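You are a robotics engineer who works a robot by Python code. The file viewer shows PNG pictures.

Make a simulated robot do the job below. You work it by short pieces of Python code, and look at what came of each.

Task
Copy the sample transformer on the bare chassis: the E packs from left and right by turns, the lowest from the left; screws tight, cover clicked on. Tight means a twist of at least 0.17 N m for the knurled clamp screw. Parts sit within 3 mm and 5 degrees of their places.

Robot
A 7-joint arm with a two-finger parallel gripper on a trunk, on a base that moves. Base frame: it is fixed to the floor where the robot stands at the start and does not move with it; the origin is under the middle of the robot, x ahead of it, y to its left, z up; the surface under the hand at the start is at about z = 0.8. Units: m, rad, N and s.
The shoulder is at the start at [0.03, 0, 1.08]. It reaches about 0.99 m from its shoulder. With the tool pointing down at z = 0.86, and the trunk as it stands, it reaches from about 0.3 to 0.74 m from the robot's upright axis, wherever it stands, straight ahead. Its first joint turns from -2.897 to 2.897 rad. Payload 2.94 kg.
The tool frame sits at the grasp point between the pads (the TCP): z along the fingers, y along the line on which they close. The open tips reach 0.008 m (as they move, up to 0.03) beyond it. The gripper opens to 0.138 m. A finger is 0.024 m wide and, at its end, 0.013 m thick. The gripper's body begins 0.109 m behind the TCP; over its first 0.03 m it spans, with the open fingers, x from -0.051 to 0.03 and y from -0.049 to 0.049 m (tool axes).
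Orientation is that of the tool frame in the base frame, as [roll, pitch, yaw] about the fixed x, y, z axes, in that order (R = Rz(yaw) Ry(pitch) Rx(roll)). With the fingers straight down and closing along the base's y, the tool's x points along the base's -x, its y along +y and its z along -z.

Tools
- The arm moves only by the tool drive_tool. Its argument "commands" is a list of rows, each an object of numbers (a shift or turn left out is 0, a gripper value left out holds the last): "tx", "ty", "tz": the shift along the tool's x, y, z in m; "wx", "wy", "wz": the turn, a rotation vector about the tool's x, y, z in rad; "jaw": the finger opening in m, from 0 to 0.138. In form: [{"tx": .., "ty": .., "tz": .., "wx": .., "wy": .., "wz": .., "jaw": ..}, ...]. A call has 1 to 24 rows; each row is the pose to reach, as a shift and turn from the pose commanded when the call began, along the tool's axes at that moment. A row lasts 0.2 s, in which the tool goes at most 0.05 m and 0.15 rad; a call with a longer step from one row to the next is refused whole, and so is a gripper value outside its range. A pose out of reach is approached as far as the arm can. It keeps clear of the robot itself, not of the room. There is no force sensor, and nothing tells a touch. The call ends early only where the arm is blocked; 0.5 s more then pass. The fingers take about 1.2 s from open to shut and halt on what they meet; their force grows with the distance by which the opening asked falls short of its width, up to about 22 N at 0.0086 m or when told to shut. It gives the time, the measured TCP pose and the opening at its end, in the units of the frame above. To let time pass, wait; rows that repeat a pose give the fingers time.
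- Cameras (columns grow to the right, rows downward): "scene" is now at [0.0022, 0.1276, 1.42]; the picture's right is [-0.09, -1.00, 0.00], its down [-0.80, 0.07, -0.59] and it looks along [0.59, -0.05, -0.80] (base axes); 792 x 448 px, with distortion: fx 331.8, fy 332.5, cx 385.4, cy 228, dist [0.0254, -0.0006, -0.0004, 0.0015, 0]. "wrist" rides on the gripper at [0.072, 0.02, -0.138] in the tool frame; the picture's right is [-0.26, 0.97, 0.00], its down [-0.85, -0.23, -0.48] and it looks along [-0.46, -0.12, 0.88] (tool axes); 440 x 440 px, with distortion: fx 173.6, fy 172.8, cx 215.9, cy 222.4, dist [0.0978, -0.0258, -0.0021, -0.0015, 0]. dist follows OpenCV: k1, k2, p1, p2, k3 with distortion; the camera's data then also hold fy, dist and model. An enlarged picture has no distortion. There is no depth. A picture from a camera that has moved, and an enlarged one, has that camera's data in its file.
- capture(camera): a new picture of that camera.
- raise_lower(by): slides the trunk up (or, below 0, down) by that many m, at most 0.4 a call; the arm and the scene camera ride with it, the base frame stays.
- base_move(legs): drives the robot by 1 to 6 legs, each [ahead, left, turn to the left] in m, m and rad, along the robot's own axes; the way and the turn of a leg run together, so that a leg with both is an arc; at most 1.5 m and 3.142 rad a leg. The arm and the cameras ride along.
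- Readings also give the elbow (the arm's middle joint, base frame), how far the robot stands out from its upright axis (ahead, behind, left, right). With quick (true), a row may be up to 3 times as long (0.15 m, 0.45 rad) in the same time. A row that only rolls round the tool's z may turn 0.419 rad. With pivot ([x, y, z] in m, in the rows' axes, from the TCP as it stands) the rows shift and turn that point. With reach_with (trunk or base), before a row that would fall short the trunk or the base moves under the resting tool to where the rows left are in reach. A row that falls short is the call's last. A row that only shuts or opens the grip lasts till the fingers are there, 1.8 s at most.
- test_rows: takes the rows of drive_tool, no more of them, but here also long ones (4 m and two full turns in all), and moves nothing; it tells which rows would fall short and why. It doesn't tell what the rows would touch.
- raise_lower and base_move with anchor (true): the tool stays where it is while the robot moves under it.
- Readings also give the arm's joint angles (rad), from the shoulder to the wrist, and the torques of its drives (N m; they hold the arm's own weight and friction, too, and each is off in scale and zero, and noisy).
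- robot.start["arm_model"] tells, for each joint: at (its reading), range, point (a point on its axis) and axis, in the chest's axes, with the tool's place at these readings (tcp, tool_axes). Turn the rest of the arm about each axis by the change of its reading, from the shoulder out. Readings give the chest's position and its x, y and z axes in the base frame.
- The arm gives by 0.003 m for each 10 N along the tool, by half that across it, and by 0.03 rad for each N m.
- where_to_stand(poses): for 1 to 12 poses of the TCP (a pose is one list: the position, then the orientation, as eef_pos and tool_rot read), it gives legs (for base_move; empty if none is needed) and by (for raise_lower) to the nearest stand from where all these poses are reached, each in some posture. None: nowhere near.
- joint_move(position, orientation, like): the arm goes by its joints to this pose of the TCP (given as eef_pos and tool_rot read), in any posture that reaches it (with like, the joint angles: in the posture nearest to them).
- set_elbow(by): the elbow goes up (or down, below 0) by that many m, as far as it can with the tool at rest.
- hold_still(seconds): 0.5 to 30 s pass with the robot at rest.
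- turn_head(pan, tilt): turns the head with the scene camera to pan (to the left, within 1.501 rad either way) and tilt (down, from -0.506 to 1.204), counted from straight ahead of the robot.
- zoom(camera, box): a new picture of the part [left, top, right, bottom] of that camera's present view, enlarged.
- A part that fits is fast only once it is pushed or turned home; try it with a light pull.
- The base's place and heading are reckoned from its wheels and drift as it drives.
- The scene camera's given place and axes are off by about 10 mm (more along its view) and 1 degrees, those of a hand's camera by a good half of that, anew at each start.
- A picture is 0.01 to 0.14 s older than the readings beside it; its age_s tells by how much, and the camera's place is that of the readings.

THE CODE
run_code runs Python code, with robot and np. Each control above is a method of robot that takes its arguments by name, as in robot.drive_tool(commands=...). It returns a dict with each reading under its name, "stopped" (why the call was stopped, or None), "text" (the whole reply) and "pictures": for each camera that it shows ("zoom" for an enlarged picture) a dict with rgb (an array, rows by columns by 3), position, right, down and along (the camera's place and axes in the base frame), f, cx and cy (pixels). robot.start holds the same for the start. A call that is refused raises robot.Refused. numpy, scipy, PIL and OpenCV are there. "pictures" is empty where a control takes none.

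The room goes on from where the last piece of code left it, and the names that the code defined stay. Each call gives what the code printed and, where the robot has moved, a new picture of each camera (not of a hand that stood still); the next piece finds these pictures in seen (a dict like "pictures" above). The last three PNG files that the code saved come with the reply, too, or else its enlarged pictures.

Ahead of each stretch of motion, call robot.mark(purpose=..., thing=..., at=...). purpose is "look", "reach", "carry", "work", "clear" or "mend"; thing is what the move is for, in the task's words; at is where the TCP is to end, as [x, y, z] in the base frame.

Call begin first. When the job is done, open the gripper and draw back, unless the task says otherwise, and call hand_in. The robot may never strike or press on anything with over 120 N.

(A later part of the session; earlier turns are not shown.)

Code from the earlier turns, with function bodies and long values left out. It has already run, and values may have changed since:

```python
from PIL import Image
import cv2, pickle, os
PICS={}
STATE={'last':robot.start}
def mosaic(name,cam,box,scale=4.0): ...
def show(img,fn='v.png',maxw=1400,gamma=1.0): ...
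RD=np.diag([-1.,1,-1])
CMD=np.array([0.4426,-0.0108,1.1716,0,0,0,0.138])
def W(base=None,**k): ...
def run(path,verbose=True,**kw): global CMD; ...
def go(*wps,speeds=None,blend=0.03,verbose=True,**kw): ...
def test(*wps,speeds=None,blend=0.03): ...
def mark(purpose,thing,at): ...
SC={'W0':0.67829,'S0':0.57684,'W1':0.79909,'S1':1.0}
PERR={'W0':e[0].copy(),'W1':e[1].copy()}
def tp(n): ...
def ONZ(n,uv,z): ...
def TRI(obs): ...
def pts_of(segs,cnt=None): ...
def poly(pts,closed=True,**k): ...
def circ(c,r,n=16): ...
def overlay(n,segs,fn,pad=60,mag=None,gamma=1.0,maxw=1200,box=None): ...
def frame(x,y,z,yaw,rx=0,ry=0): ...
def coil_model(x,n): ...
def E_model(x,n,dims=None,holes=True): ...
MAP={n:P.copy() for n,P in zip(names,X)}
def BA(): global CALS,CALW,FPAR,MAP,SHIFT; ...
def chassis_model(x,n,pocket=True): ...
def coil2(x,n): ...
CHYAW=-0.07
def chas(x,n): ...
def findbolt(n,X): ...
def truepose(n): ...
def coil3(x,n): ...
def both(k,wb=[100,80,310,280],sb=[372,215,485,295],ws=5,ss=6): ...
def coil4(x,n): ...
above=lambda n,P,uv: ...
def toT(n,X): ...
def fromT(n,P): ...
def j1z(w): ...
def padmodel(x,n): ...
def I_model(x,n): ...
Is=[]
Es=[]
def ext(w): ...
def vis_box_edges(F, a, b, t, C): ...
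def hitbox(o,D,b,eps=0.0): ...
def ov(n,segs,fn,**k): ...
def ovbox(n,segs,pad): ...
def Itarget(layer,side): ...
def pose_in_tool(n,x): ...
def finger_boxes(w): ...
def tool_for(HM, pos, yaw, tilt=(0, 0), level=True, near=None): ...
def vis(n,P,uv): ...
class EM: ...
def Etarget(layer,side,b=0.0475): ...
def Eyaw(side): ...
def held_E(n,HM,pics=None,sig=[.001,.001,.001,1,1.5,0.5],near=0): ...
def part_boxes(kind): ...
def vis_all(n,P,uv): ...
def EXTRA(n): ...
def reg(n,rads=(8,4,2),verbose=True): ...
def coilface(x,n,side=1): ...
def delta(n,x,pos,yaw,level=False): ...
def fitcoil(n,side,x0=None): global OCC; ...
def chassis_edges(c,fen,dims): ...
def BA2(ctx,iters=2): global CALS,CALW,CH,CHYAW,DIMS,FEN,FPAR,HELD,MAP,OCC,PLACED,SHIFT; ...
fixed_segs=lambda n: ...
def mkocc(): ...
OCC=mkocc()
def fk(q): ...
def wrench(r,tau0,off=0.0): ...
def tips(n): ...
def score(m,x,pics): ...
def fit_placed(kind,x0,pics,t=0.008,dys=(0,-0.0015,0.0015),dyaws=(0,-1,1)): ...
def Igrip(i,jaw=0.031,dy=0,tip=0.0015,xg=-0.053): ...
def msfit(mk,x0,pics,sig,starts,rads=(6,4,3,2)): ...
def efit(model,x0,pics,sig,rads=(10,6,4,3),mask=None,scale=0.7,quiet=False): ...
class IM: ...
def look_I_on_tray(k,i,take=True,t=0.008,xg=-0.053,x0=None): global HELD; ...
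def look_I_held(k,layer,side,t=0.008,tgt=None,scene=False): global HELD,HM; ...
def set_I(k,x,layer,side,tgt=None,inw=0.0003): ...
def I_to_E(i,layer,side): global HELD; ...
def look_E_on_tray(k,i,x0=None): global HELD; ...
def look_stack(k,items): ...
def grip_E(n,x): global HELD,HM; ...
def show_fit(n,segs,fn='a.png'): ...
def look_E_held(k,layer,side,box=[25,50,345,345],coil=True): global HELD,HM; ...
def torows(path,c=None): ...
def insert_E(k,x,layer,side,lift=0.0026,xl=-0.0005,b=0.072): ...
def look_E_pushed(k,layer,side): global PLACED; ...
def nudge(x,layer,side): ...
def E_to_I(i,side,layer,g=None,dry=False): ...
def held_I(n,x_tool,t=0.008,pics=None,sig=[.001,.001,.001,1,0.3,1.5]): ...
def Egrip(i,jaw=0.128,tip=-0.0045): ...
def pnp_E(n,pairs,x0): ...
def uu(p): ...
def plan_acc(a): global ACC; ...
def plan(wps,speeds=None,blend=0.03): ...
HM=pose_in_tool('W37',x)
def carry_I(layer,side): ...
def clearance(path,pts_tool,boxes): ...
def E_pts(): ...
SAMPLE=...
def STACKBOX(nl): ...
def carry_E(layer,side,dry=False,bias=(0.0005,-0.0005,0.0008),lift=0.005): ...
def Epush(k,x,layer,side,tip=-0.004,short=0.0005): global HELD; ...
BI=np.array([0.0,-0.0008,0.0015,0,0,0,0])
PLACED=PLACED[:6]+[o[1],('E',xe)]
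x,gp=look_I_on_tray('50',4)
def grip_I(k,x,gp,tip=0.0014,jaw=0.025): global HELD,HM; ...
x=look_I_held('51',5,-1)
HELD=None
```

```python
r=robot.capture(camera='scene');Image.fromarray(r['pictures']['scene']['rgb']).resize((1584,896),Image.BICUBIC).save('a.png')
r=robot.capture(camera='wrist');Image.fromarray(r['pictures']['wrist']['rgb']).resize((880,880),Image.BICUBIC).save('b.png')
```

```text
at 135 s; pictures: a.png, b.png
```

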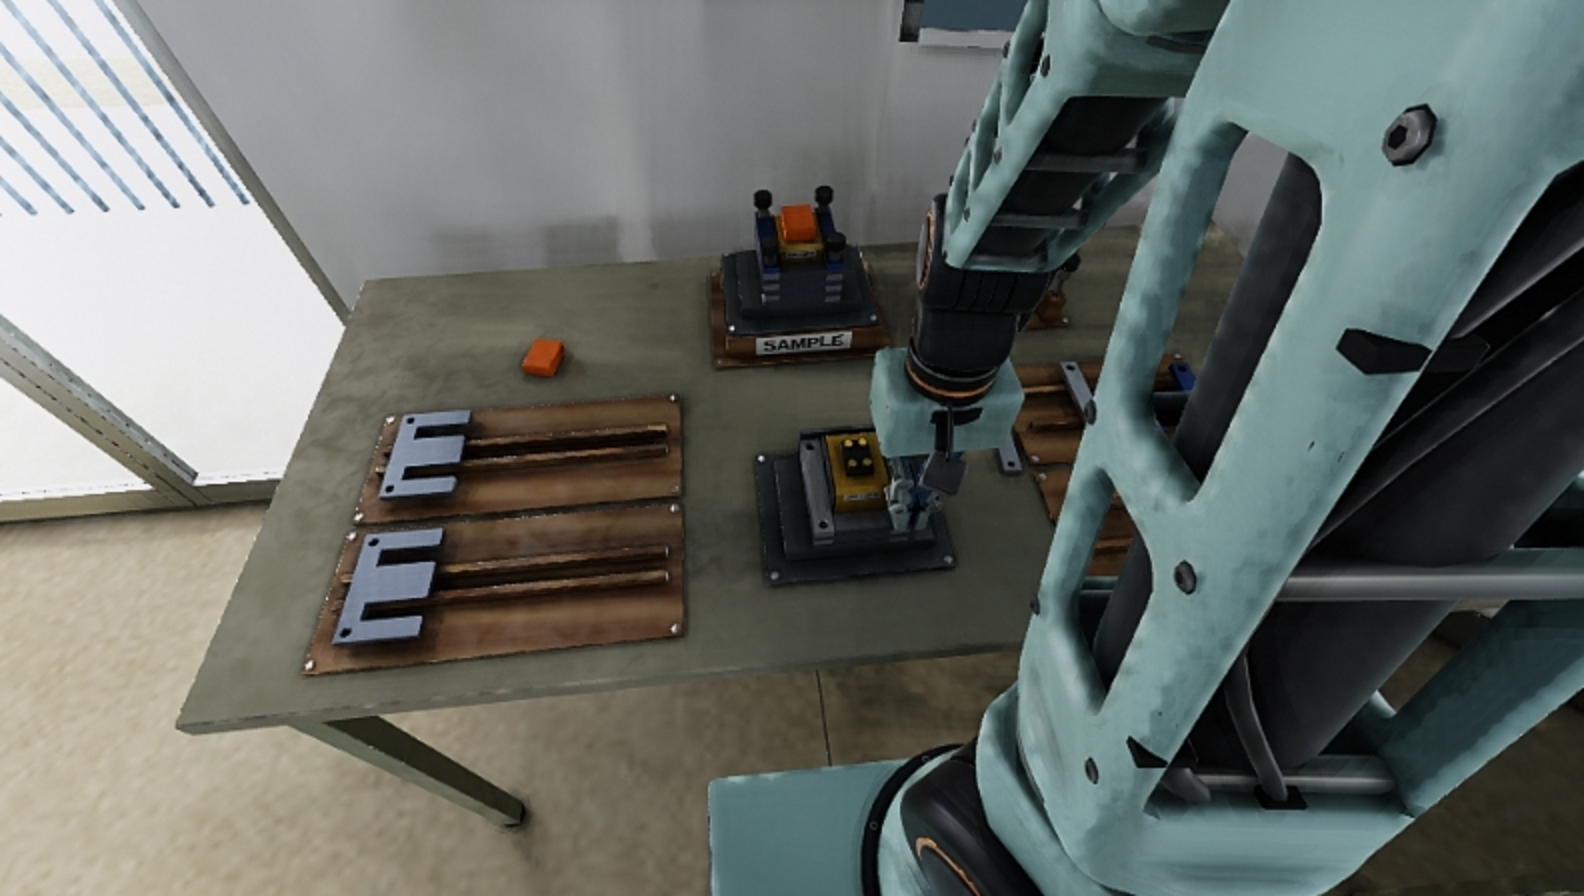

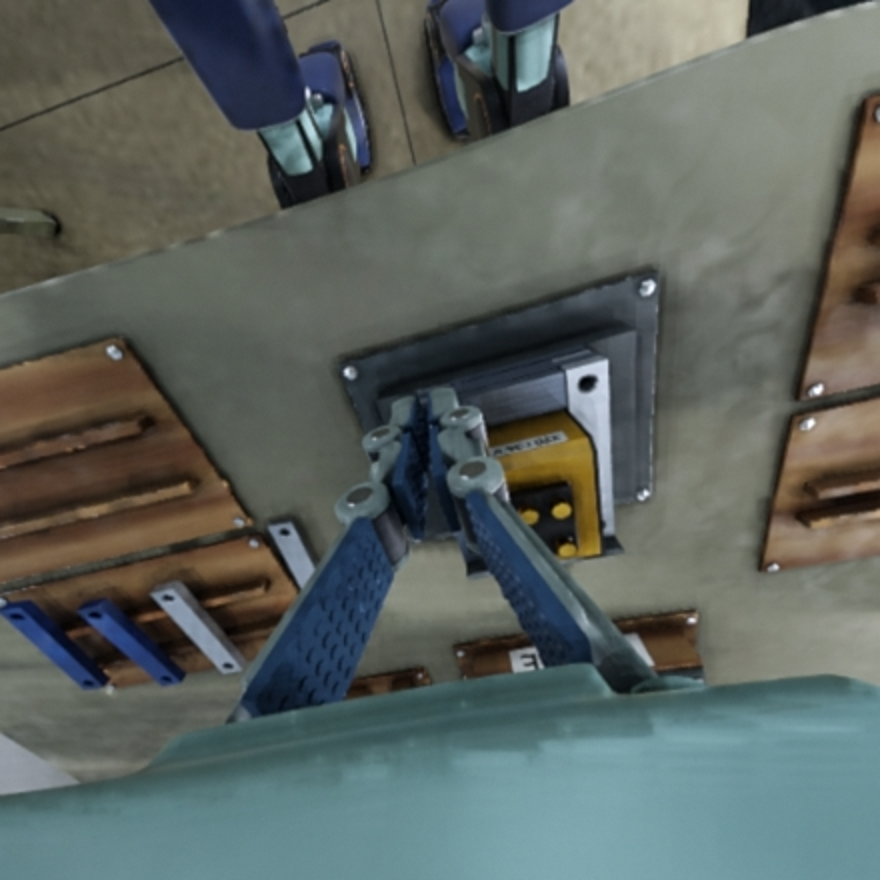

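```python
pp=plan([W(dz=0.03),W(dy=-0.2,dz=0.04),W(dy=-0.25)],[0.018,0.04,0.02],[0.015,0.05]);print([repr(float(v)) for v in np.unique(pp[:,6])])
_torows0=torows
def torows(path,c=None):
    c=CMD if c is None else c
    rows=_torows0(path,c);last=round(float(c[6]),5)
    for r_ in rows:
        j=round(r_['jaw'],5)
        if j==last: del r_['jaw']
        else: r_['jaw']=j;last=j
    return rows
g=Igrip(5,xg=-0.052)-BI
wps=[W(dy=-0.06,dx=-0.002,dz=0.010,jaw=0.018),W(g,dz=0.04),g];sp=[0.03,0.047,0.018];bl=[0.03,0.022]
test(*wps,speeds=sp,blend=bl);print(g);print(np.round(plan(wps,sp,bl),4))
```

```text
['0.005', '0.005000000000000001']
11 rows: every row is in reach
[ 0.3858 -0.2328  0.8463 -1.2275  0.      0.      0.031 ]
[[ 0.272   0.0094  0.8924 -0.0371  0.      0.      0.0064]
 [ 0.2715 -0.0076  0.8953 -0.0371  0.      0.      0.01  ]
 [ 0.2727 -0.0356  0.8991 -0.0582  0.      0.      0.0156]
 [ 0.2871 -0.0719  0.8992 -0.2111  0.      0.      0.0199]
 [ 0.3106 -0.1102  0.8961 -0.453   0.      0.      0.0225]
 [ 0.3341 -0.1485  0.893  -0.6949  0.      0.      0.0252]
 [ 0.3576 -0.1867  0.89   -0.9364  0.      0.      0.0278]
 [ 0.3775 -0.2192  0.8869 -1.1416  0.      0.      0.0301]
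 [ 0.3858 -0.2327  0.8684 -1.2272  0.      0.      0.031 ]
 [ 0.3858 -0.2328  0.8524 -1.2275  0.      0.      0.031 ]
 [ 0.3858 -0.2328  0.8463 -1.2275  0.      0.      0.031 ]]
at 135 s; pictures: scene, wrist
```

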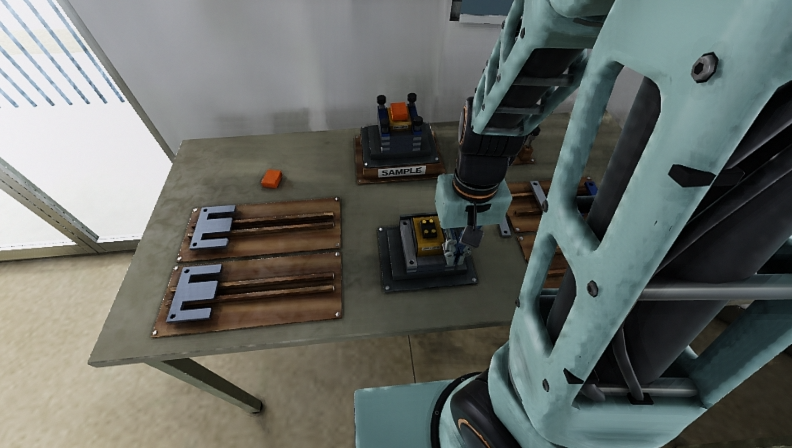

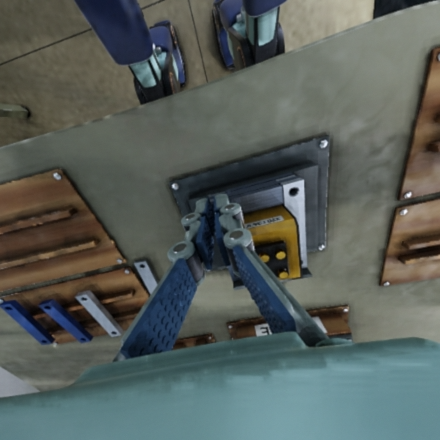

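```python
p=plan(wps,sp,bl);p[:2,6]=0.005;p[2:,6]=0.031
mark('reach','I bar 5',g);run(p)
x,gp=look_I_on_tray('53',5,xg=-0.052)
look_stack('53',[('E',4,-1),('I',4,1)]);
```

```text
t 137.8 meas [ 0.386  -0.2335  0.8474 -1.2945 -0.0365 -0.1138  0.0311] err mm/deg [ 0.16 -0.73  1.13 -0.07 -0.04 -0.11  0.1 ] stopped None
  q [0.169, 0.677, -0.567, 1.812, 0.492, 0.796, -0.967] tau [-0.75, -17.4, -3.25, -6.19, 0.08, -0.02, 0.01] chest [-0.0495, 0.0445, 1.0789]
 reg W53 [-0.2  -0.27 -0.14 -0.06  0.02  0.06] edges 0 / 0 bolts ['i3'] [-0.2 -0.1]
 true-cmd [-0.12 -0.61  1.02 -0.04 -0.02 -0.12  0.1 ]
  fit [('W53', 246, 222, 0.32)]
 grip point in tool mm [-0.11 -0.02 30.18] tips above underside 0.98 yaw -0.06 vs map [0.05 0.08 0.01]
 reg S53 [ 0.1   0.08  0.07  0.02 -0.05 -0.06] edges 231 / 248 bolts ['cFL', 'cFR', 'cNL', 'cNR'] [ 0.  -0.  -0.1  0.2  0.1  0.2 -0.2  0.6]
  score 140 of 233
  E 4 [0.19 0.73 0.  ] 179.92
  score 221 of 248
  I 4 [-0.1  -0.06  0.  ] -0.01
at 138 s; pictures: scene, wrist, a.png, b.png
```

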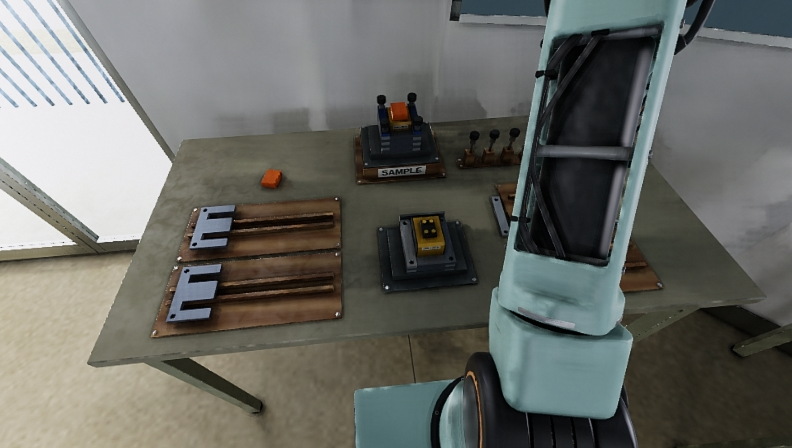

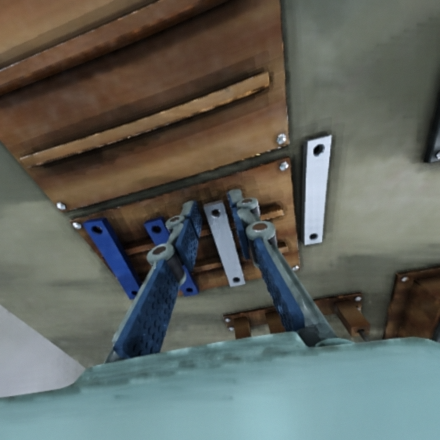

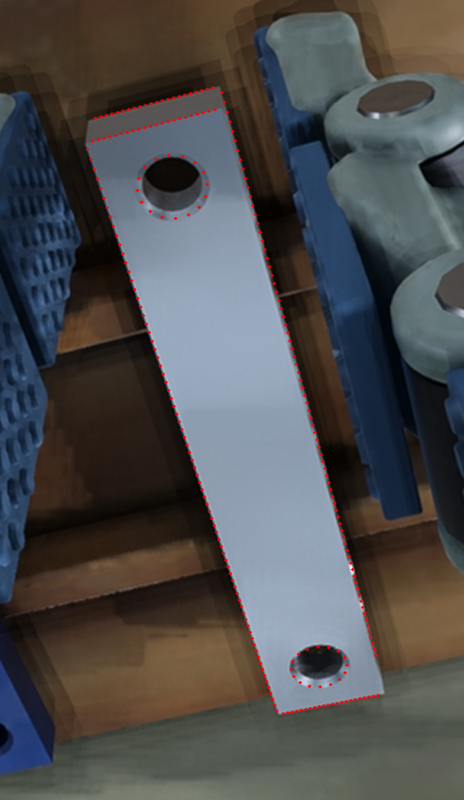

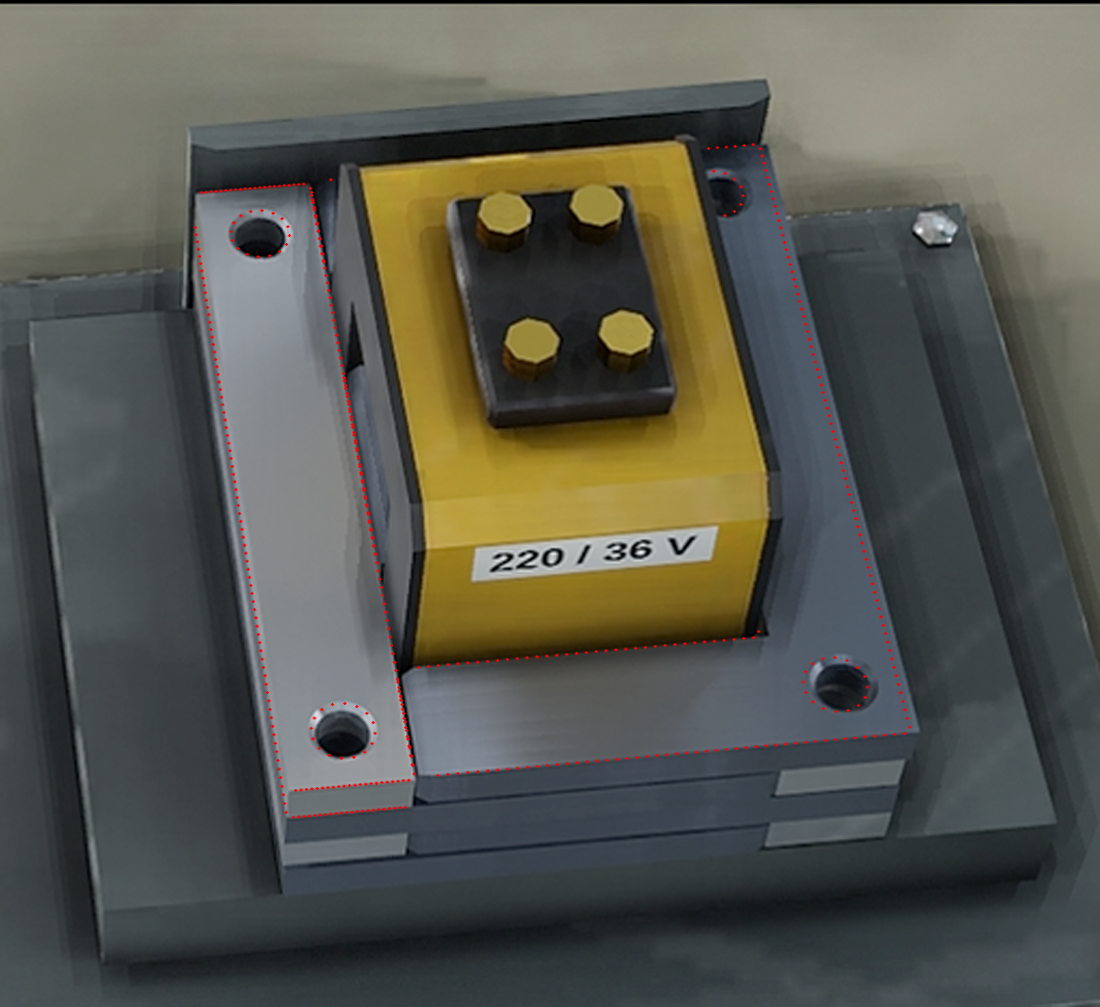

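```python
mosaic('W53b','wrist',[60,115,350,315],5);PERR['W53b']=PERR['W53'].copy()
mosaic('S53b','scene',[445,120,530,245],6);PERR['S53b']=PERR['S53'].copy()
show('W53b','a.png');show('S53b','b.png',gamma=0.7)
xx,m=fit_placed('E',[*Etarget(4,-1),Eyaw(-1),0,0],['S53'],dys=(-0.0012,-0.0006,0),dyaws=(0,));print(np.round((xx[:3]-Etarget(4,-1))*1e3,2),xx[3])
```

```text
score 165 of 210
[ 0.24 -0.54  0.  ] 179.98109804205467
at 138 s; pictures: a.png, b.png
```

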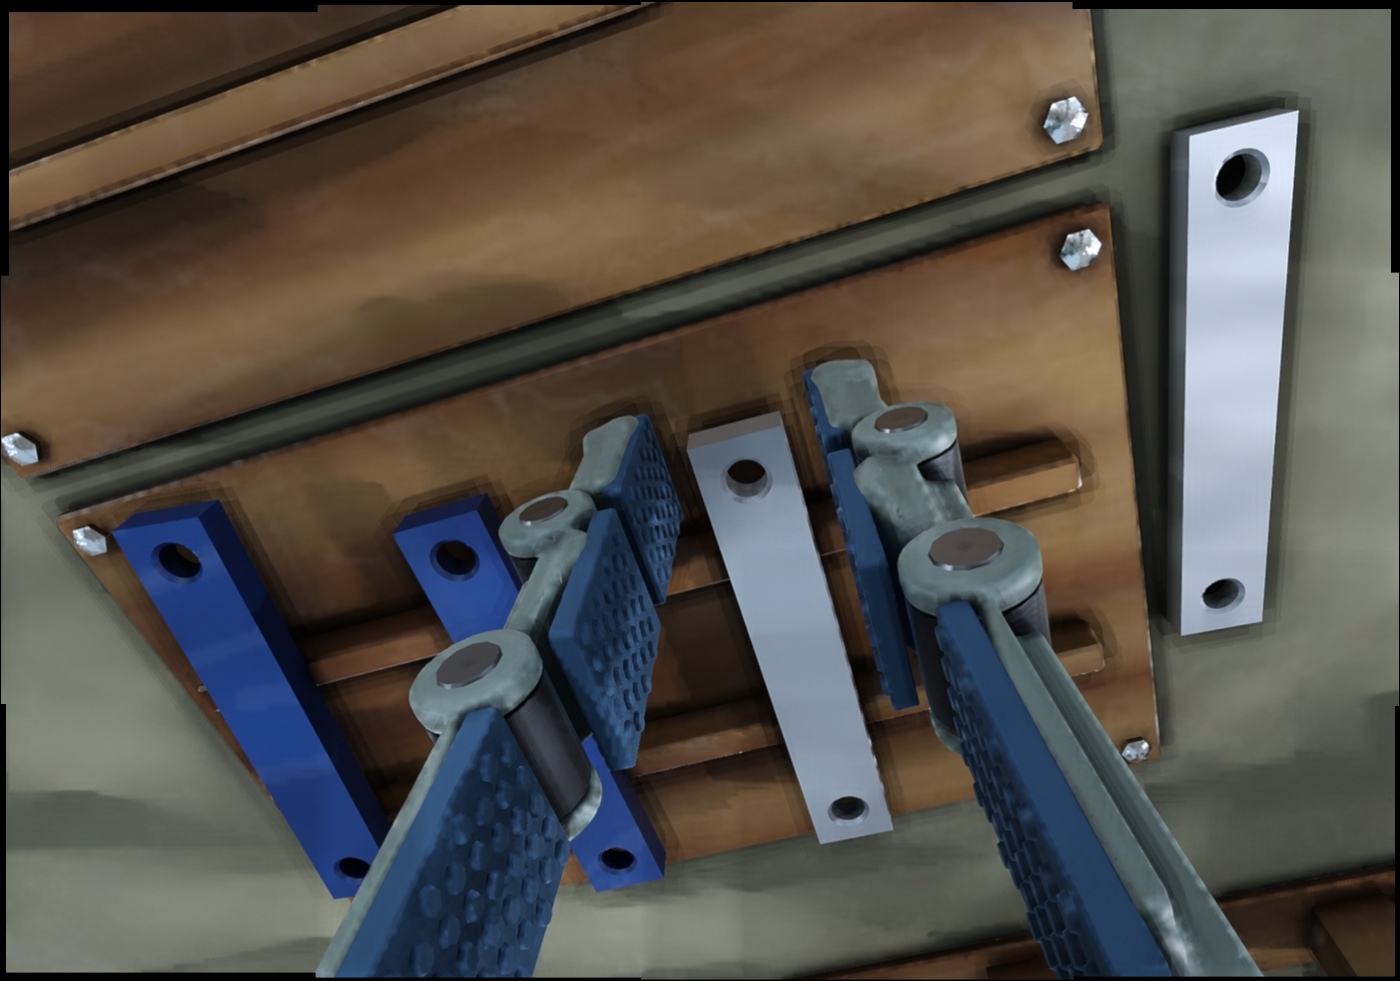

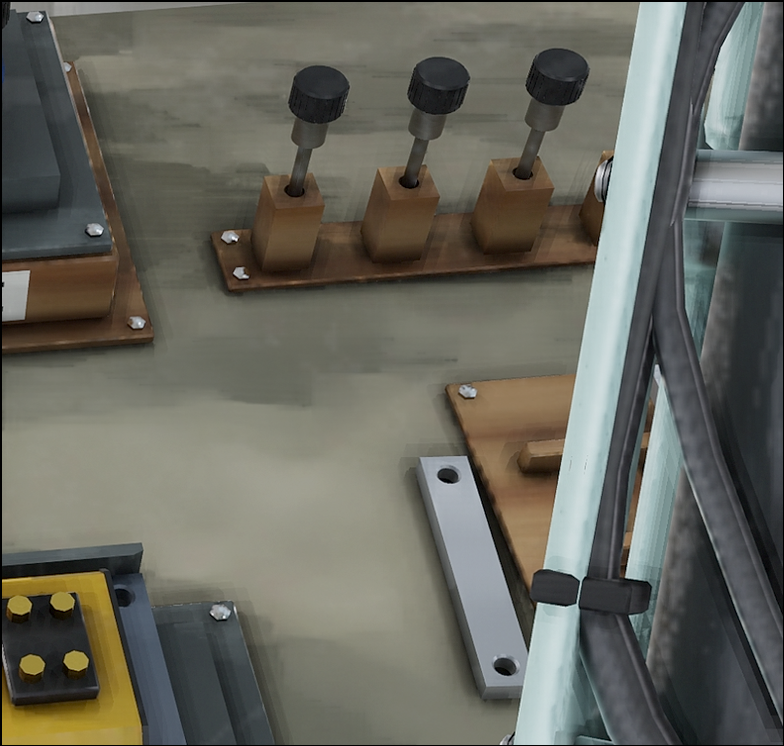

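```python
s=PICS['W53b']['rgb'].shape[1]/1400
a=ONZ('W53b',np.array([1243,176])*s,0.809);b=ONZ('W53b',np.array([1223,595])*s,0.809);print(a,b,np.linalg.norm(a-b))
print(TRI([('W53b',np.array([1243,176])*s),('S53b',(505,665))]),TRI([('W53b',np.array([1223,595])*s),('S53b',(447,475))]))
c=(a+b)/2;yw=np.degrees(np.arctan2(*(b-a)[[1,0]]))
m=IM();XD=efit(m,[*c,yw,0,0],['W53b','S53b'],[.002,.002,.002,1,0,0],rads=(9,5,3,2),mask=vis);print('dropped',XD)
segs=m(XD,'W53b')
for i in(6,7):
    for t in(0.008,0.010):
        m=IM(t);xb=efit(m,Is[i],['W53b'],[.002,.002,.002,1,0,0],rads=(9,5,3,2),mask=vis);print(i,t,xb,score(m,xb,['W53b']))
        if t==0.008: segs+=m(xb,'W53b')
ov('W53b',segs,'a.png',maxw=1500,gamma=0.7)
print({k:np.round(v,4) for k,v in MAP.items() if k[0]=='i'})
```

```text
[ 0.3647 -0.1296  0.809 ] [ 0.4594 -0.1364  0.809 ] 0.09494599248317653
(array([ 0.3646, -0.1297,  0.8092]), [0.0, 0.0]) (array([ 0.4595, -0.1362,  0.8086]), [0.0001, 0.0001])
  fit [('W53b', 320, 299, 0.18), ('S53b', 299, 290, 0.25)]
dropped [ 0.4123 -0.1333  0.8091 -4.0159  0.      0.    ]
  fit [('W53b', 108, 102, 0.14)]
6 0.008 [ 0.438  -0.2973  0.825   0.1042  0.      0.    ] 88.0030336521808
  fit [('W53b', 90, 68, 0.44)]
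6 0.01 [ 0.4379 -0.2972  0.8251  0.1389  0.      0.    ] 55.20879618060907
  fit [('W53b', 226, 219, 0.17)]
7 0.008 [ 0.4215 -0.3579  0.8255 -6.6241  0.      0.    ] 199.45400523131846
  fit [('W53b', 196, 187, 0.21)]
7 0.01 [ 0.4214 -0.3579  0.8255 -6.591   0.      0.    ] 161.24922498250726
{'i1': array([ 0.5057, -0.1595,  0.8067]), 'i2': array([ 0.5058, -0.3855,  0.8067]), 'i3': array([ 0.3699, -0.1593,  0.8066]), 'i4': array([ 0.3698, -0.3856,  0.8067]), 'i5': array([ 0.346 , -0.1594,  0.8066]), 'i6': array([ 0.3459, -0.3855,  0.8067]), 'i7': array([ 0.2098, -0.3855,  0.8066]), 'i8': array([ 0.2099, -0.1592,  0.8067])}
at 138 s; pictures: a.png
```

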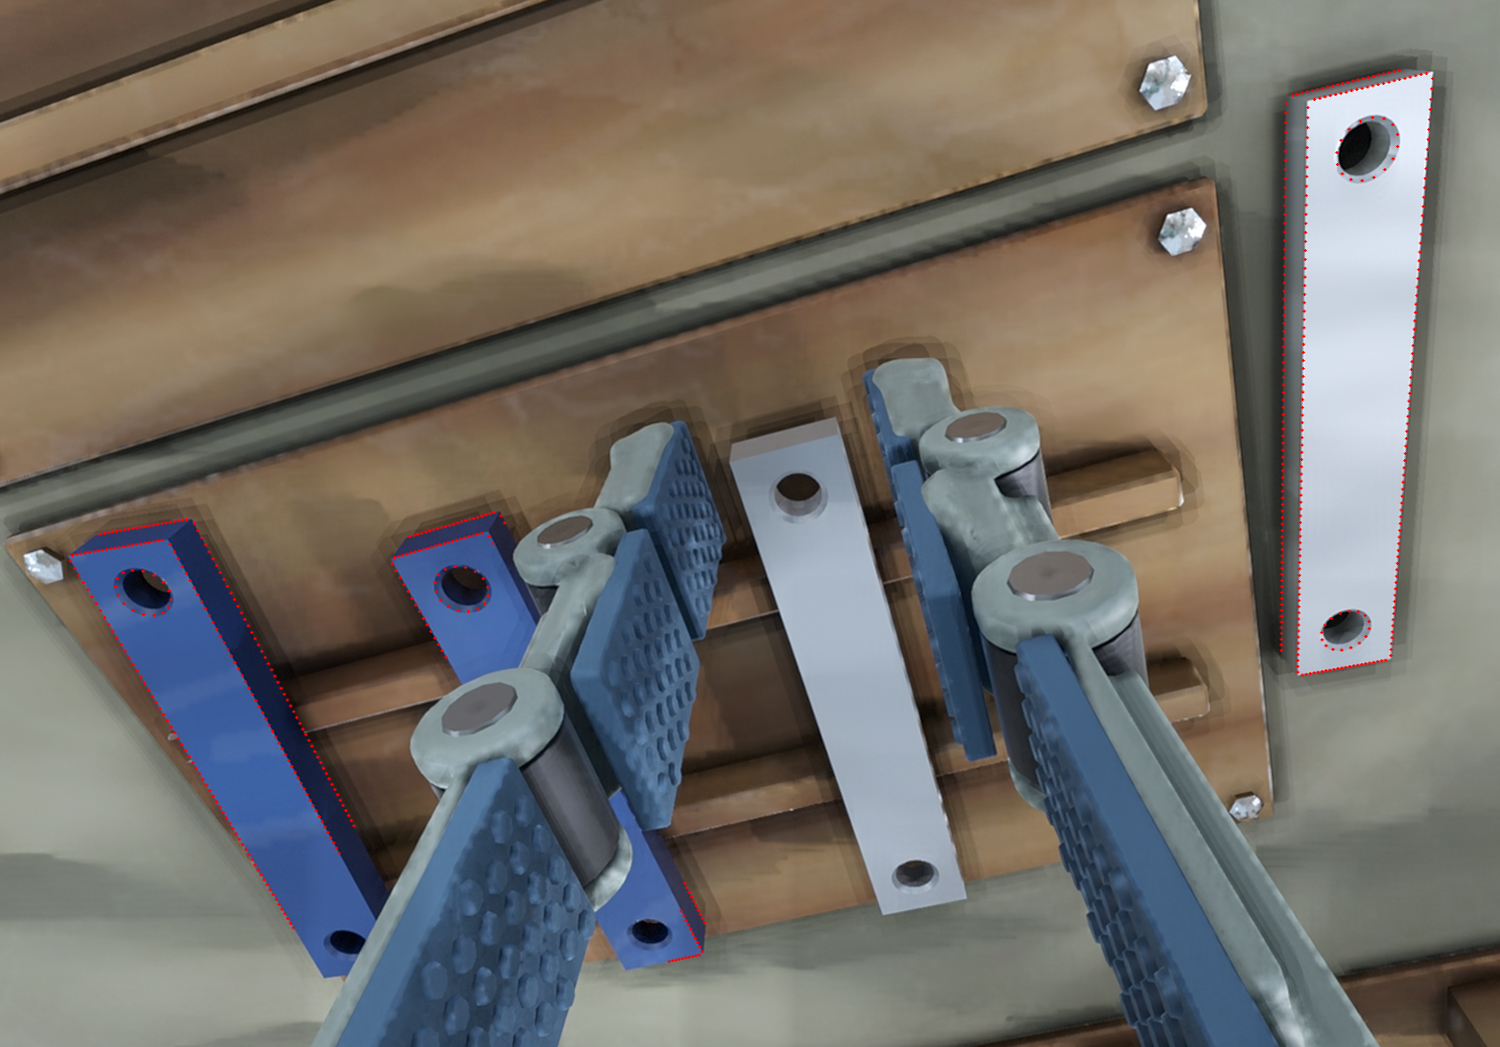

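```python
Is[4]=XD.copy()
grip_I('53',x,gp,tip=0.0012)
print('width',STATE['last']['gripper_width'])
assert STATE['last']['gripper_width']>0.015
def carry_I5():
    layer,side=5,-1
    t1=tool_for(HM,Itarget(layer,side),CHYAW,level=False);hv=W(t1,dx=-0.003,dy=side*0.005,dz=0.005)
    mark('carry','I bar %d'%layer,t1)
    wps=[W(dz=0.03),W(hv,y=-0.05,dx=-0.005,z=hv[2]+0.008),hv];sp=[0.014,0.03,0.018];bl=[0.015,0.04]
    p=plan(wps,sp,bl);print(len(p));run(p)
    if STATE['last']['gripper_width']<0.015: raise RuntimeError('I lost')
carry_I5()
WIP=[130,110,375,320]
x=look_I_held('54',5,-1)
```

```text
t 138.6 meas [ 0.386  -0.2333  0.8475 -1.2945 -0.0365 -0.1138  0.0191] err mm/deg [ 0.16 -0.53  1.23 -0.07 -0.04 -0.11 14.1 ] stopped None
  q [0.169, 0.677, -0.567, 1.812, 0.494, 0.796, -0.969] tau [-0.45, -16.58, -3.31, -6.69, 0.0, 0.13, 0.09] chest [-0.0495, 0.0446, 1.0789]
width 0.0191
14
t 142.0 meas [ 0.273   0.0139  0.8919 -0.3777  0.034  -0.0002  0.0191] err mm/deg [-0.09 -0.77 -0.43 -0.34  0.03 -0.   14.1 ] stopped None
  q [-0.515, 0.12, -0.641, 2.445, 0.131, 0.604, -0.225] tau [-0.22, -7.12, -0.48, -6.18, 0.11, -0.03, 0.02] chest [-0.0494, 0.0445, 1.0789]
 reg W54 [ 0.44  0.28  0.6   0.23  0.32 -0.11] edges 156 / 165 bolts ['cFL', 'cFR', 'cNL', 'cNR'] [-0.2 -0.6  0.5 -0.1  0.5 -0.9 -0.2 -0.3]
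 true-cmd [ 0.84  0.28  0.59 -0.3   0.04  0.06 14.1 ]
  fit [('W54', 136, 125, 0.12)]
 off [-2.28 -5.15  5.59] yaw -0.43 tilt [0.07 0.47]
at 142 s; pictures: scene, wrist, a.png
```

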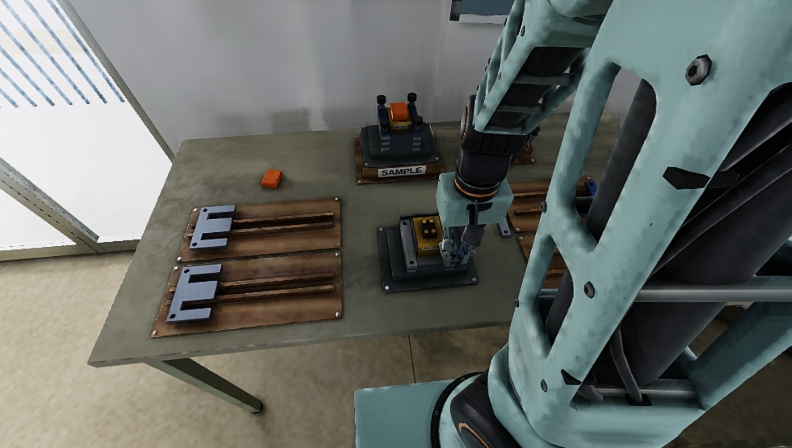

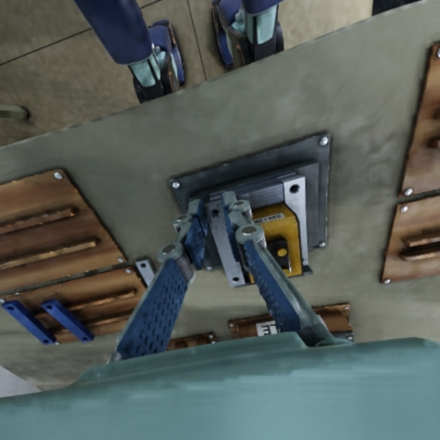

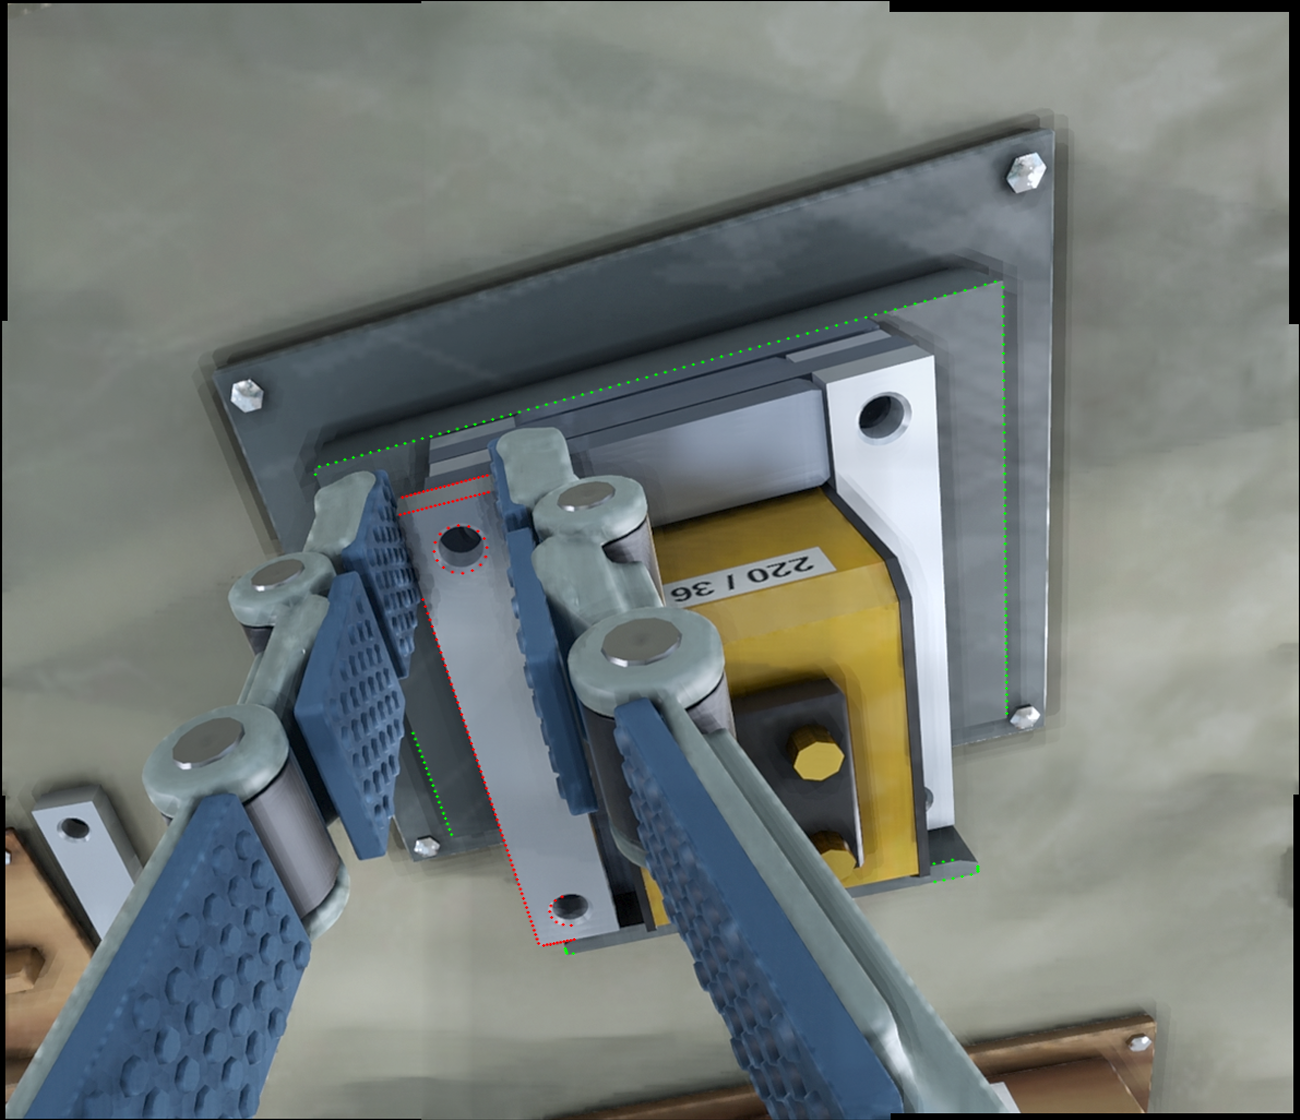

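```python
set_I('54',x,5,-1,inw=0.0003)
x=look_I_held('55',5,-1)
```

```text
t 142.9 meas [ 0.2745  0.0183  0.887   0.1487  0.206  -0.0568  0.0191] err mm/deg [-0.84 -1.45  0.33 -0.24  0.21 -0.06 14.1 ] stopped None
  q [-0.515, 0.143, -0.627, 2.445, 0.155, 0.588, -0.241] tau [-1.07, -6.89, -0.21, -6.06, 0.11, 0.15, 0.08] chest [-0.0496, 0.0445, 1.0789]
 reg W55 [ 0.97  0.48 -0.46 -0.16  0.47 -0.01] edges 131 / 158 bolts ['cFL', 'cFR', 'cNL', 'cNR'] [-0.3 -0.8  0.3  0.3  0.4 -0.9 -0.1 -0.2]
 true-cmd [ 0.73 -0.29  0.85 -0.21  0.13  0.01 14.1 ]
  fit [('W55', 133, 119, 0.19)]
 off [-0.18 -0.16  0.56] yaw 0.26 tilt [0.21 0.24]
at 143 s; pictures: scene, wrist, a.png
```

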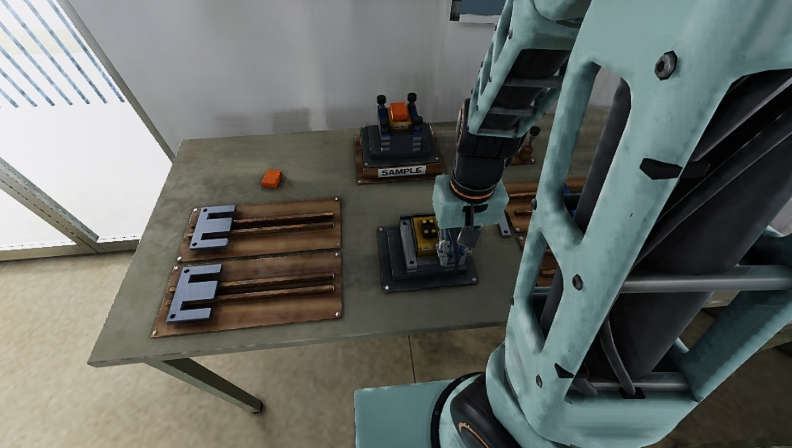

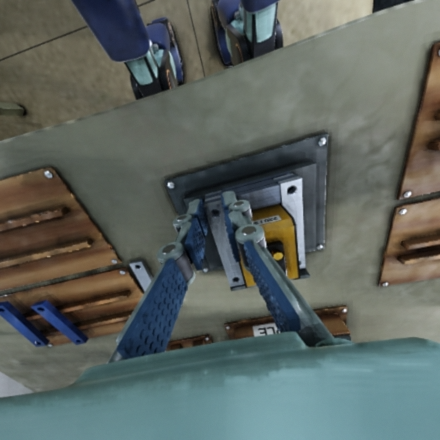

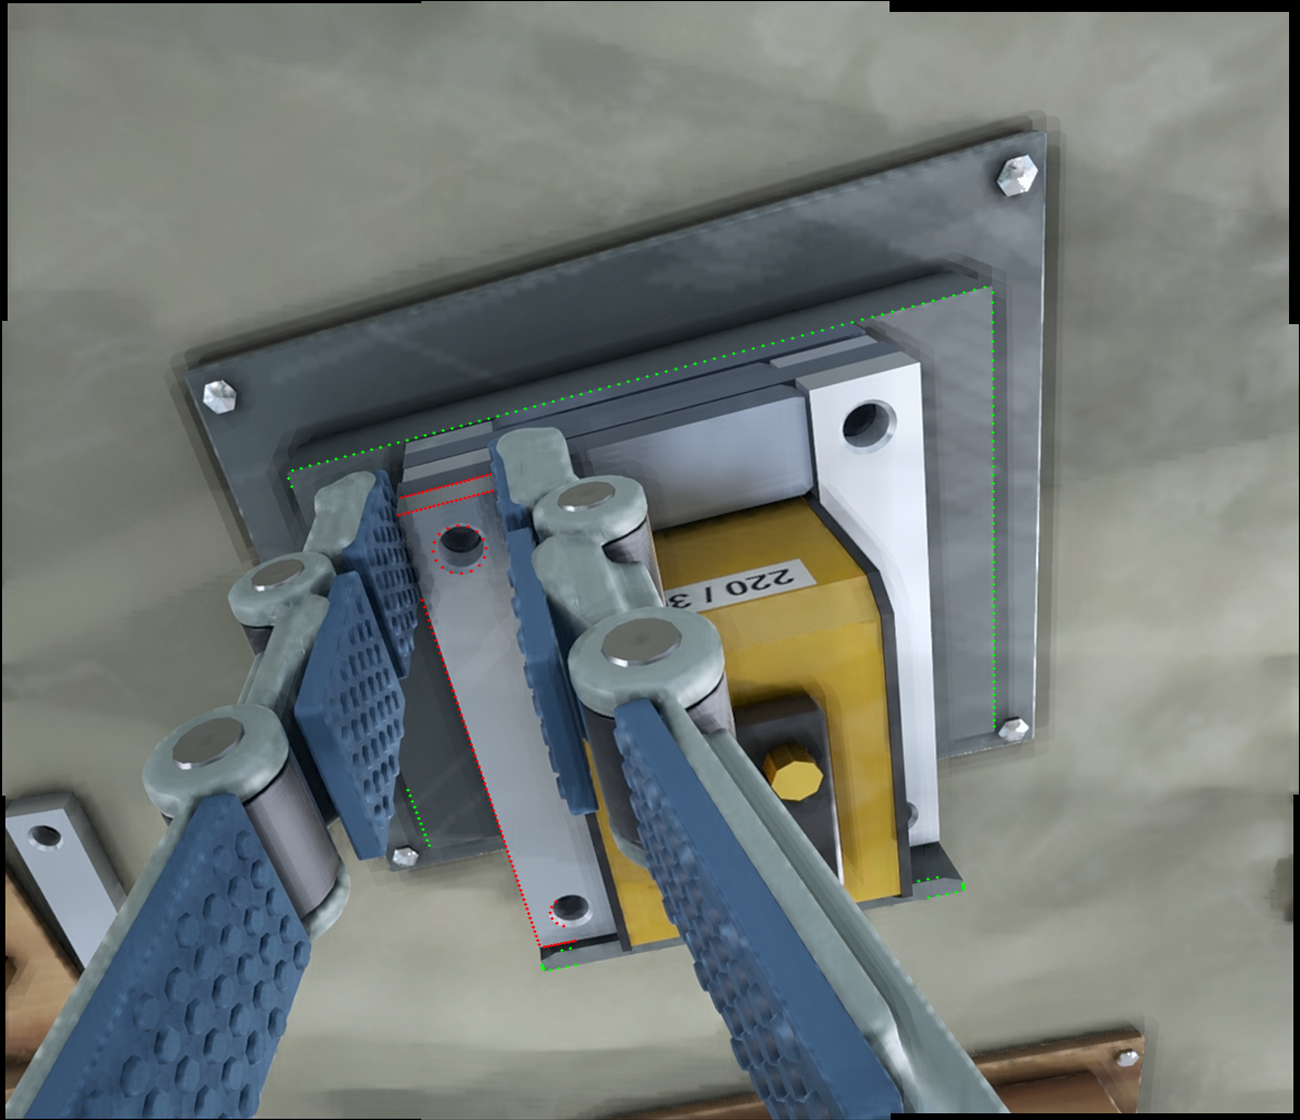

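```python
PLACED.append(('I',np.array([x[0],x[1],Itarget(5,-1)[2],x[3],0,0])))
I_to_E(5,5,-1)
x,gp=look_E_on_tray('56',5)
out=look_stack('56',[('I',5,-1)])
```

```text
t 147.7 meas [  0.2786   0.5395   0.8294 -90.0457  -0.2292   0.0341   0.1278] err mm/deg [ 0.27 -1.22 -1.1   0.01 -0.23  0.03 -0.2 ] stopped None
  q [-1.288, 0.866, -0.401, 1.44, 0.384, 0.918, 2.349] tau [-0.84, -21.6, -2.56, -7.35, 0.16, -0.04, 0.01] chest [-0.0494, 0.0446, 1.0791]
 reg W56 [0. 0. 0. 0. 0. 0.] edges 0 / 0 bolts [] []
 true-cmd [-0.22 -0.65 -0.55 -0.02 -0.2   0.12 -0.2 ]
  fit [('W56', 483, 457, 0.25)]
 back in tool mm [15.56 -0.15 12.48] tips above underside -5.44 yaw 0.03 vs map [-0.99 -0.13  1.28]
 reg S56 [ 0.12  0.09  0.07 -0.01  0.02  0.05] edges 237 / 255 bolts ['cFL', 'cFR', 'cNR'] [-0.2  0.1 -0.1  0.3 -0.1  0.4]
  score 164 of 185
  I 5 [0.24 0.23 0.  ] 0.03
at 148 s; pictures: scene, wrist, a.png, b.png
```

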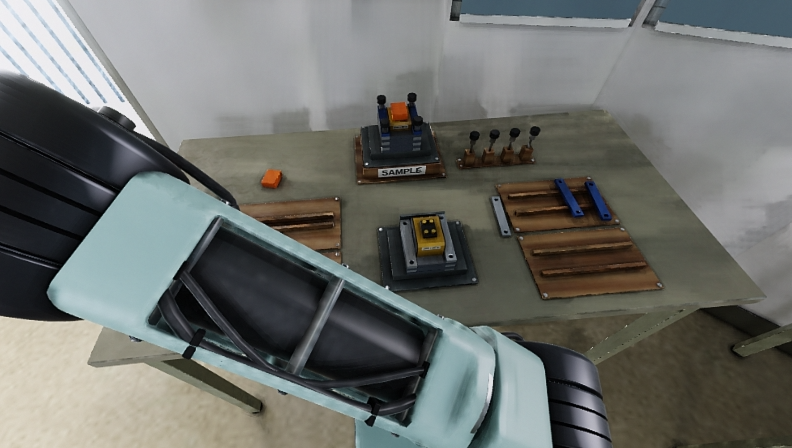

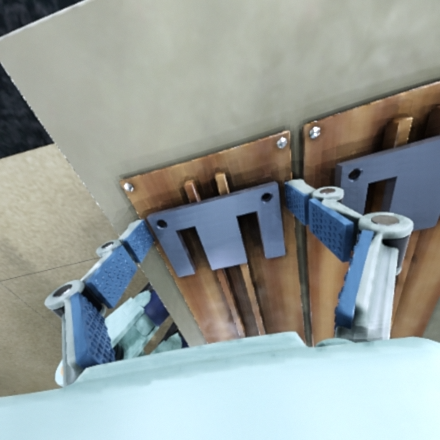

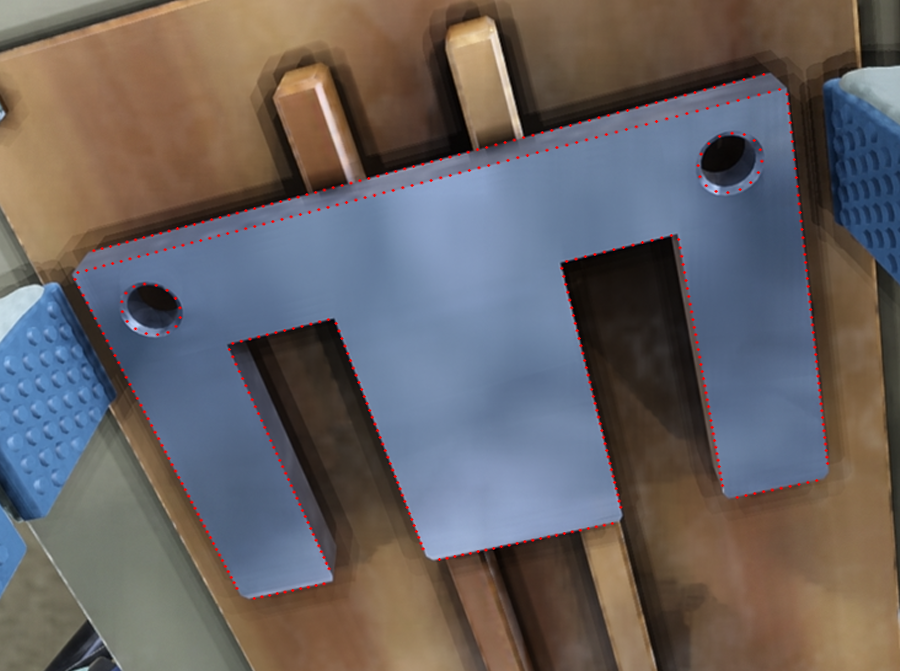

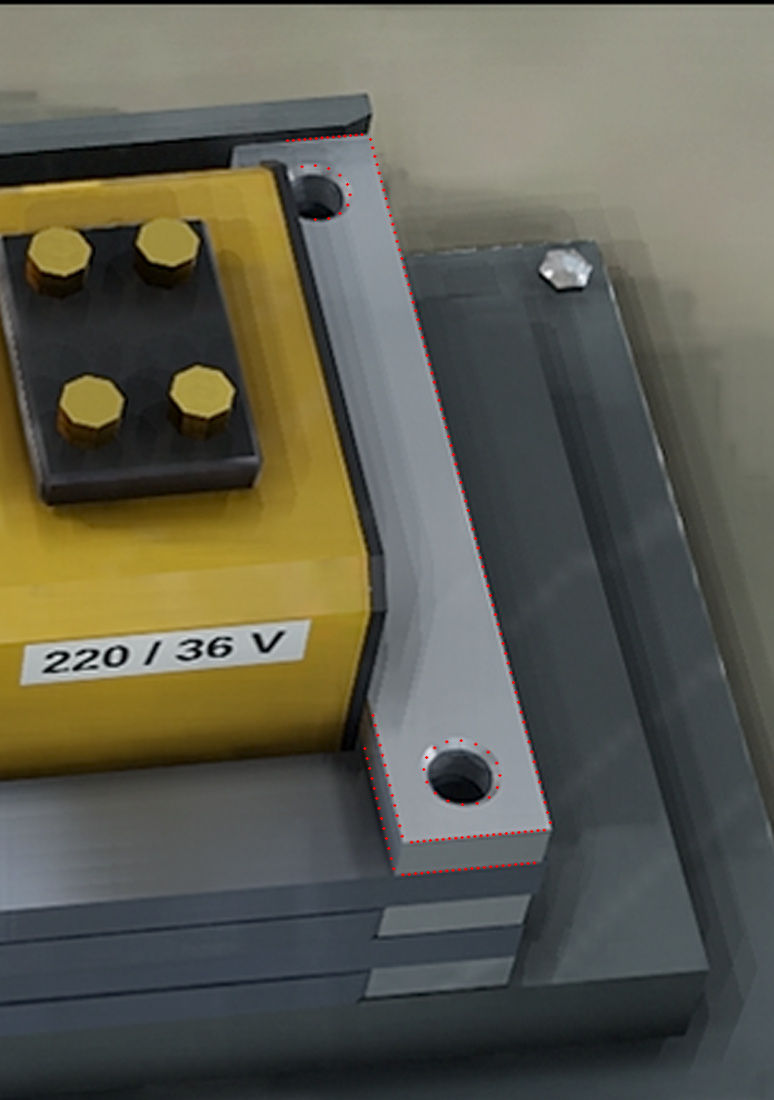

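```python
mosaic('S56b','scene',[445,112,550,180],6);PERR['S56b']=PERR['S56'].copy()
mosaic('S56c','scene',[350,85,450,190],6);PERR['S56c']=PERR['S56'].copy()
PLACED[-1]=out[0]
grip_E('W56',x);assert STATE['last']['gripper_width']>0.11
if carry_E(5,1):
    x=look_E_held('57',5,1,box=[25,40,345,345])
show(cv2.resize(PICS['S56b']['rgb'],None,fx=2,fy=2,interpolation=cv2.INTER_CUBIC),'b.png',gamma=0.6,maxw=1600)
show(cv2.resize(PICS['S56c']['rgb'],None,fx=2,fy=2,interpolation=cv2.INTER_CUBIC),'c.png',gamma=0.6,maxw=1600)
```

```text
t 148.2 meas [  0.2785   0.5397   0.8297 -90.0456  -0.2292  -0.0338   0.1136] err mm/deg [ 0.17 -1.02 -0.8   0.01 -0.23 -0.03 18.6 ] stopped None
  q [-1.288, 0.864, -0.401, 1.44, 0.382, 0.918, 2.351] tau [-1.04, -21.3, -2.87, -7.03, 0.06, 0.01, 0.09] chest [-0.0495, 0.0445, 1.0791]
17 every row is in reach (np.float64(0.0554), 12.666666666666666, 2)
t 151.9 meas [  0.325    0.1509   0.8749 -90.1028   0.1148   0.091    0.1136] err mm/deg [-0.71 -1.7   1.18 -0.07  0.11  0.09 18.6 ] stopped None
  q [-0.812, 0.333, -0.569, 2.25, 0.305, 0.632, 1.59] tau [-1.05, -12.11, -1.69, -7.1, 0.0, 0.12, 0.1] chest [-0.0494, 0.0444, 1.0789]
 reg W57 [ 0.56 -0.3   0.06 -0.28 -0.17  0.81] edges 50 / 88 bolts ['eFR2', 'eNR', 'eNR2'] [-0.2  0.  -0.2 -0.3  0.4  0.6]
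 true-cmd [ 0.72 -1.12  1.36 -0.03  0.08  0.13 18.6 ]
  fit [('W57', 451, 416, 0.12)]
 off [-1.82 61.98  5.61] yaw 0.03 tilt [0.48 0.11]
  fit [('W57', 86, 82, 0.24)]
 coil face centre [ -0.12  27.71 -16.2 ] yaw 0.04
at 152 s; pictures: scene, wrist, a.png, b.png, c.png
```

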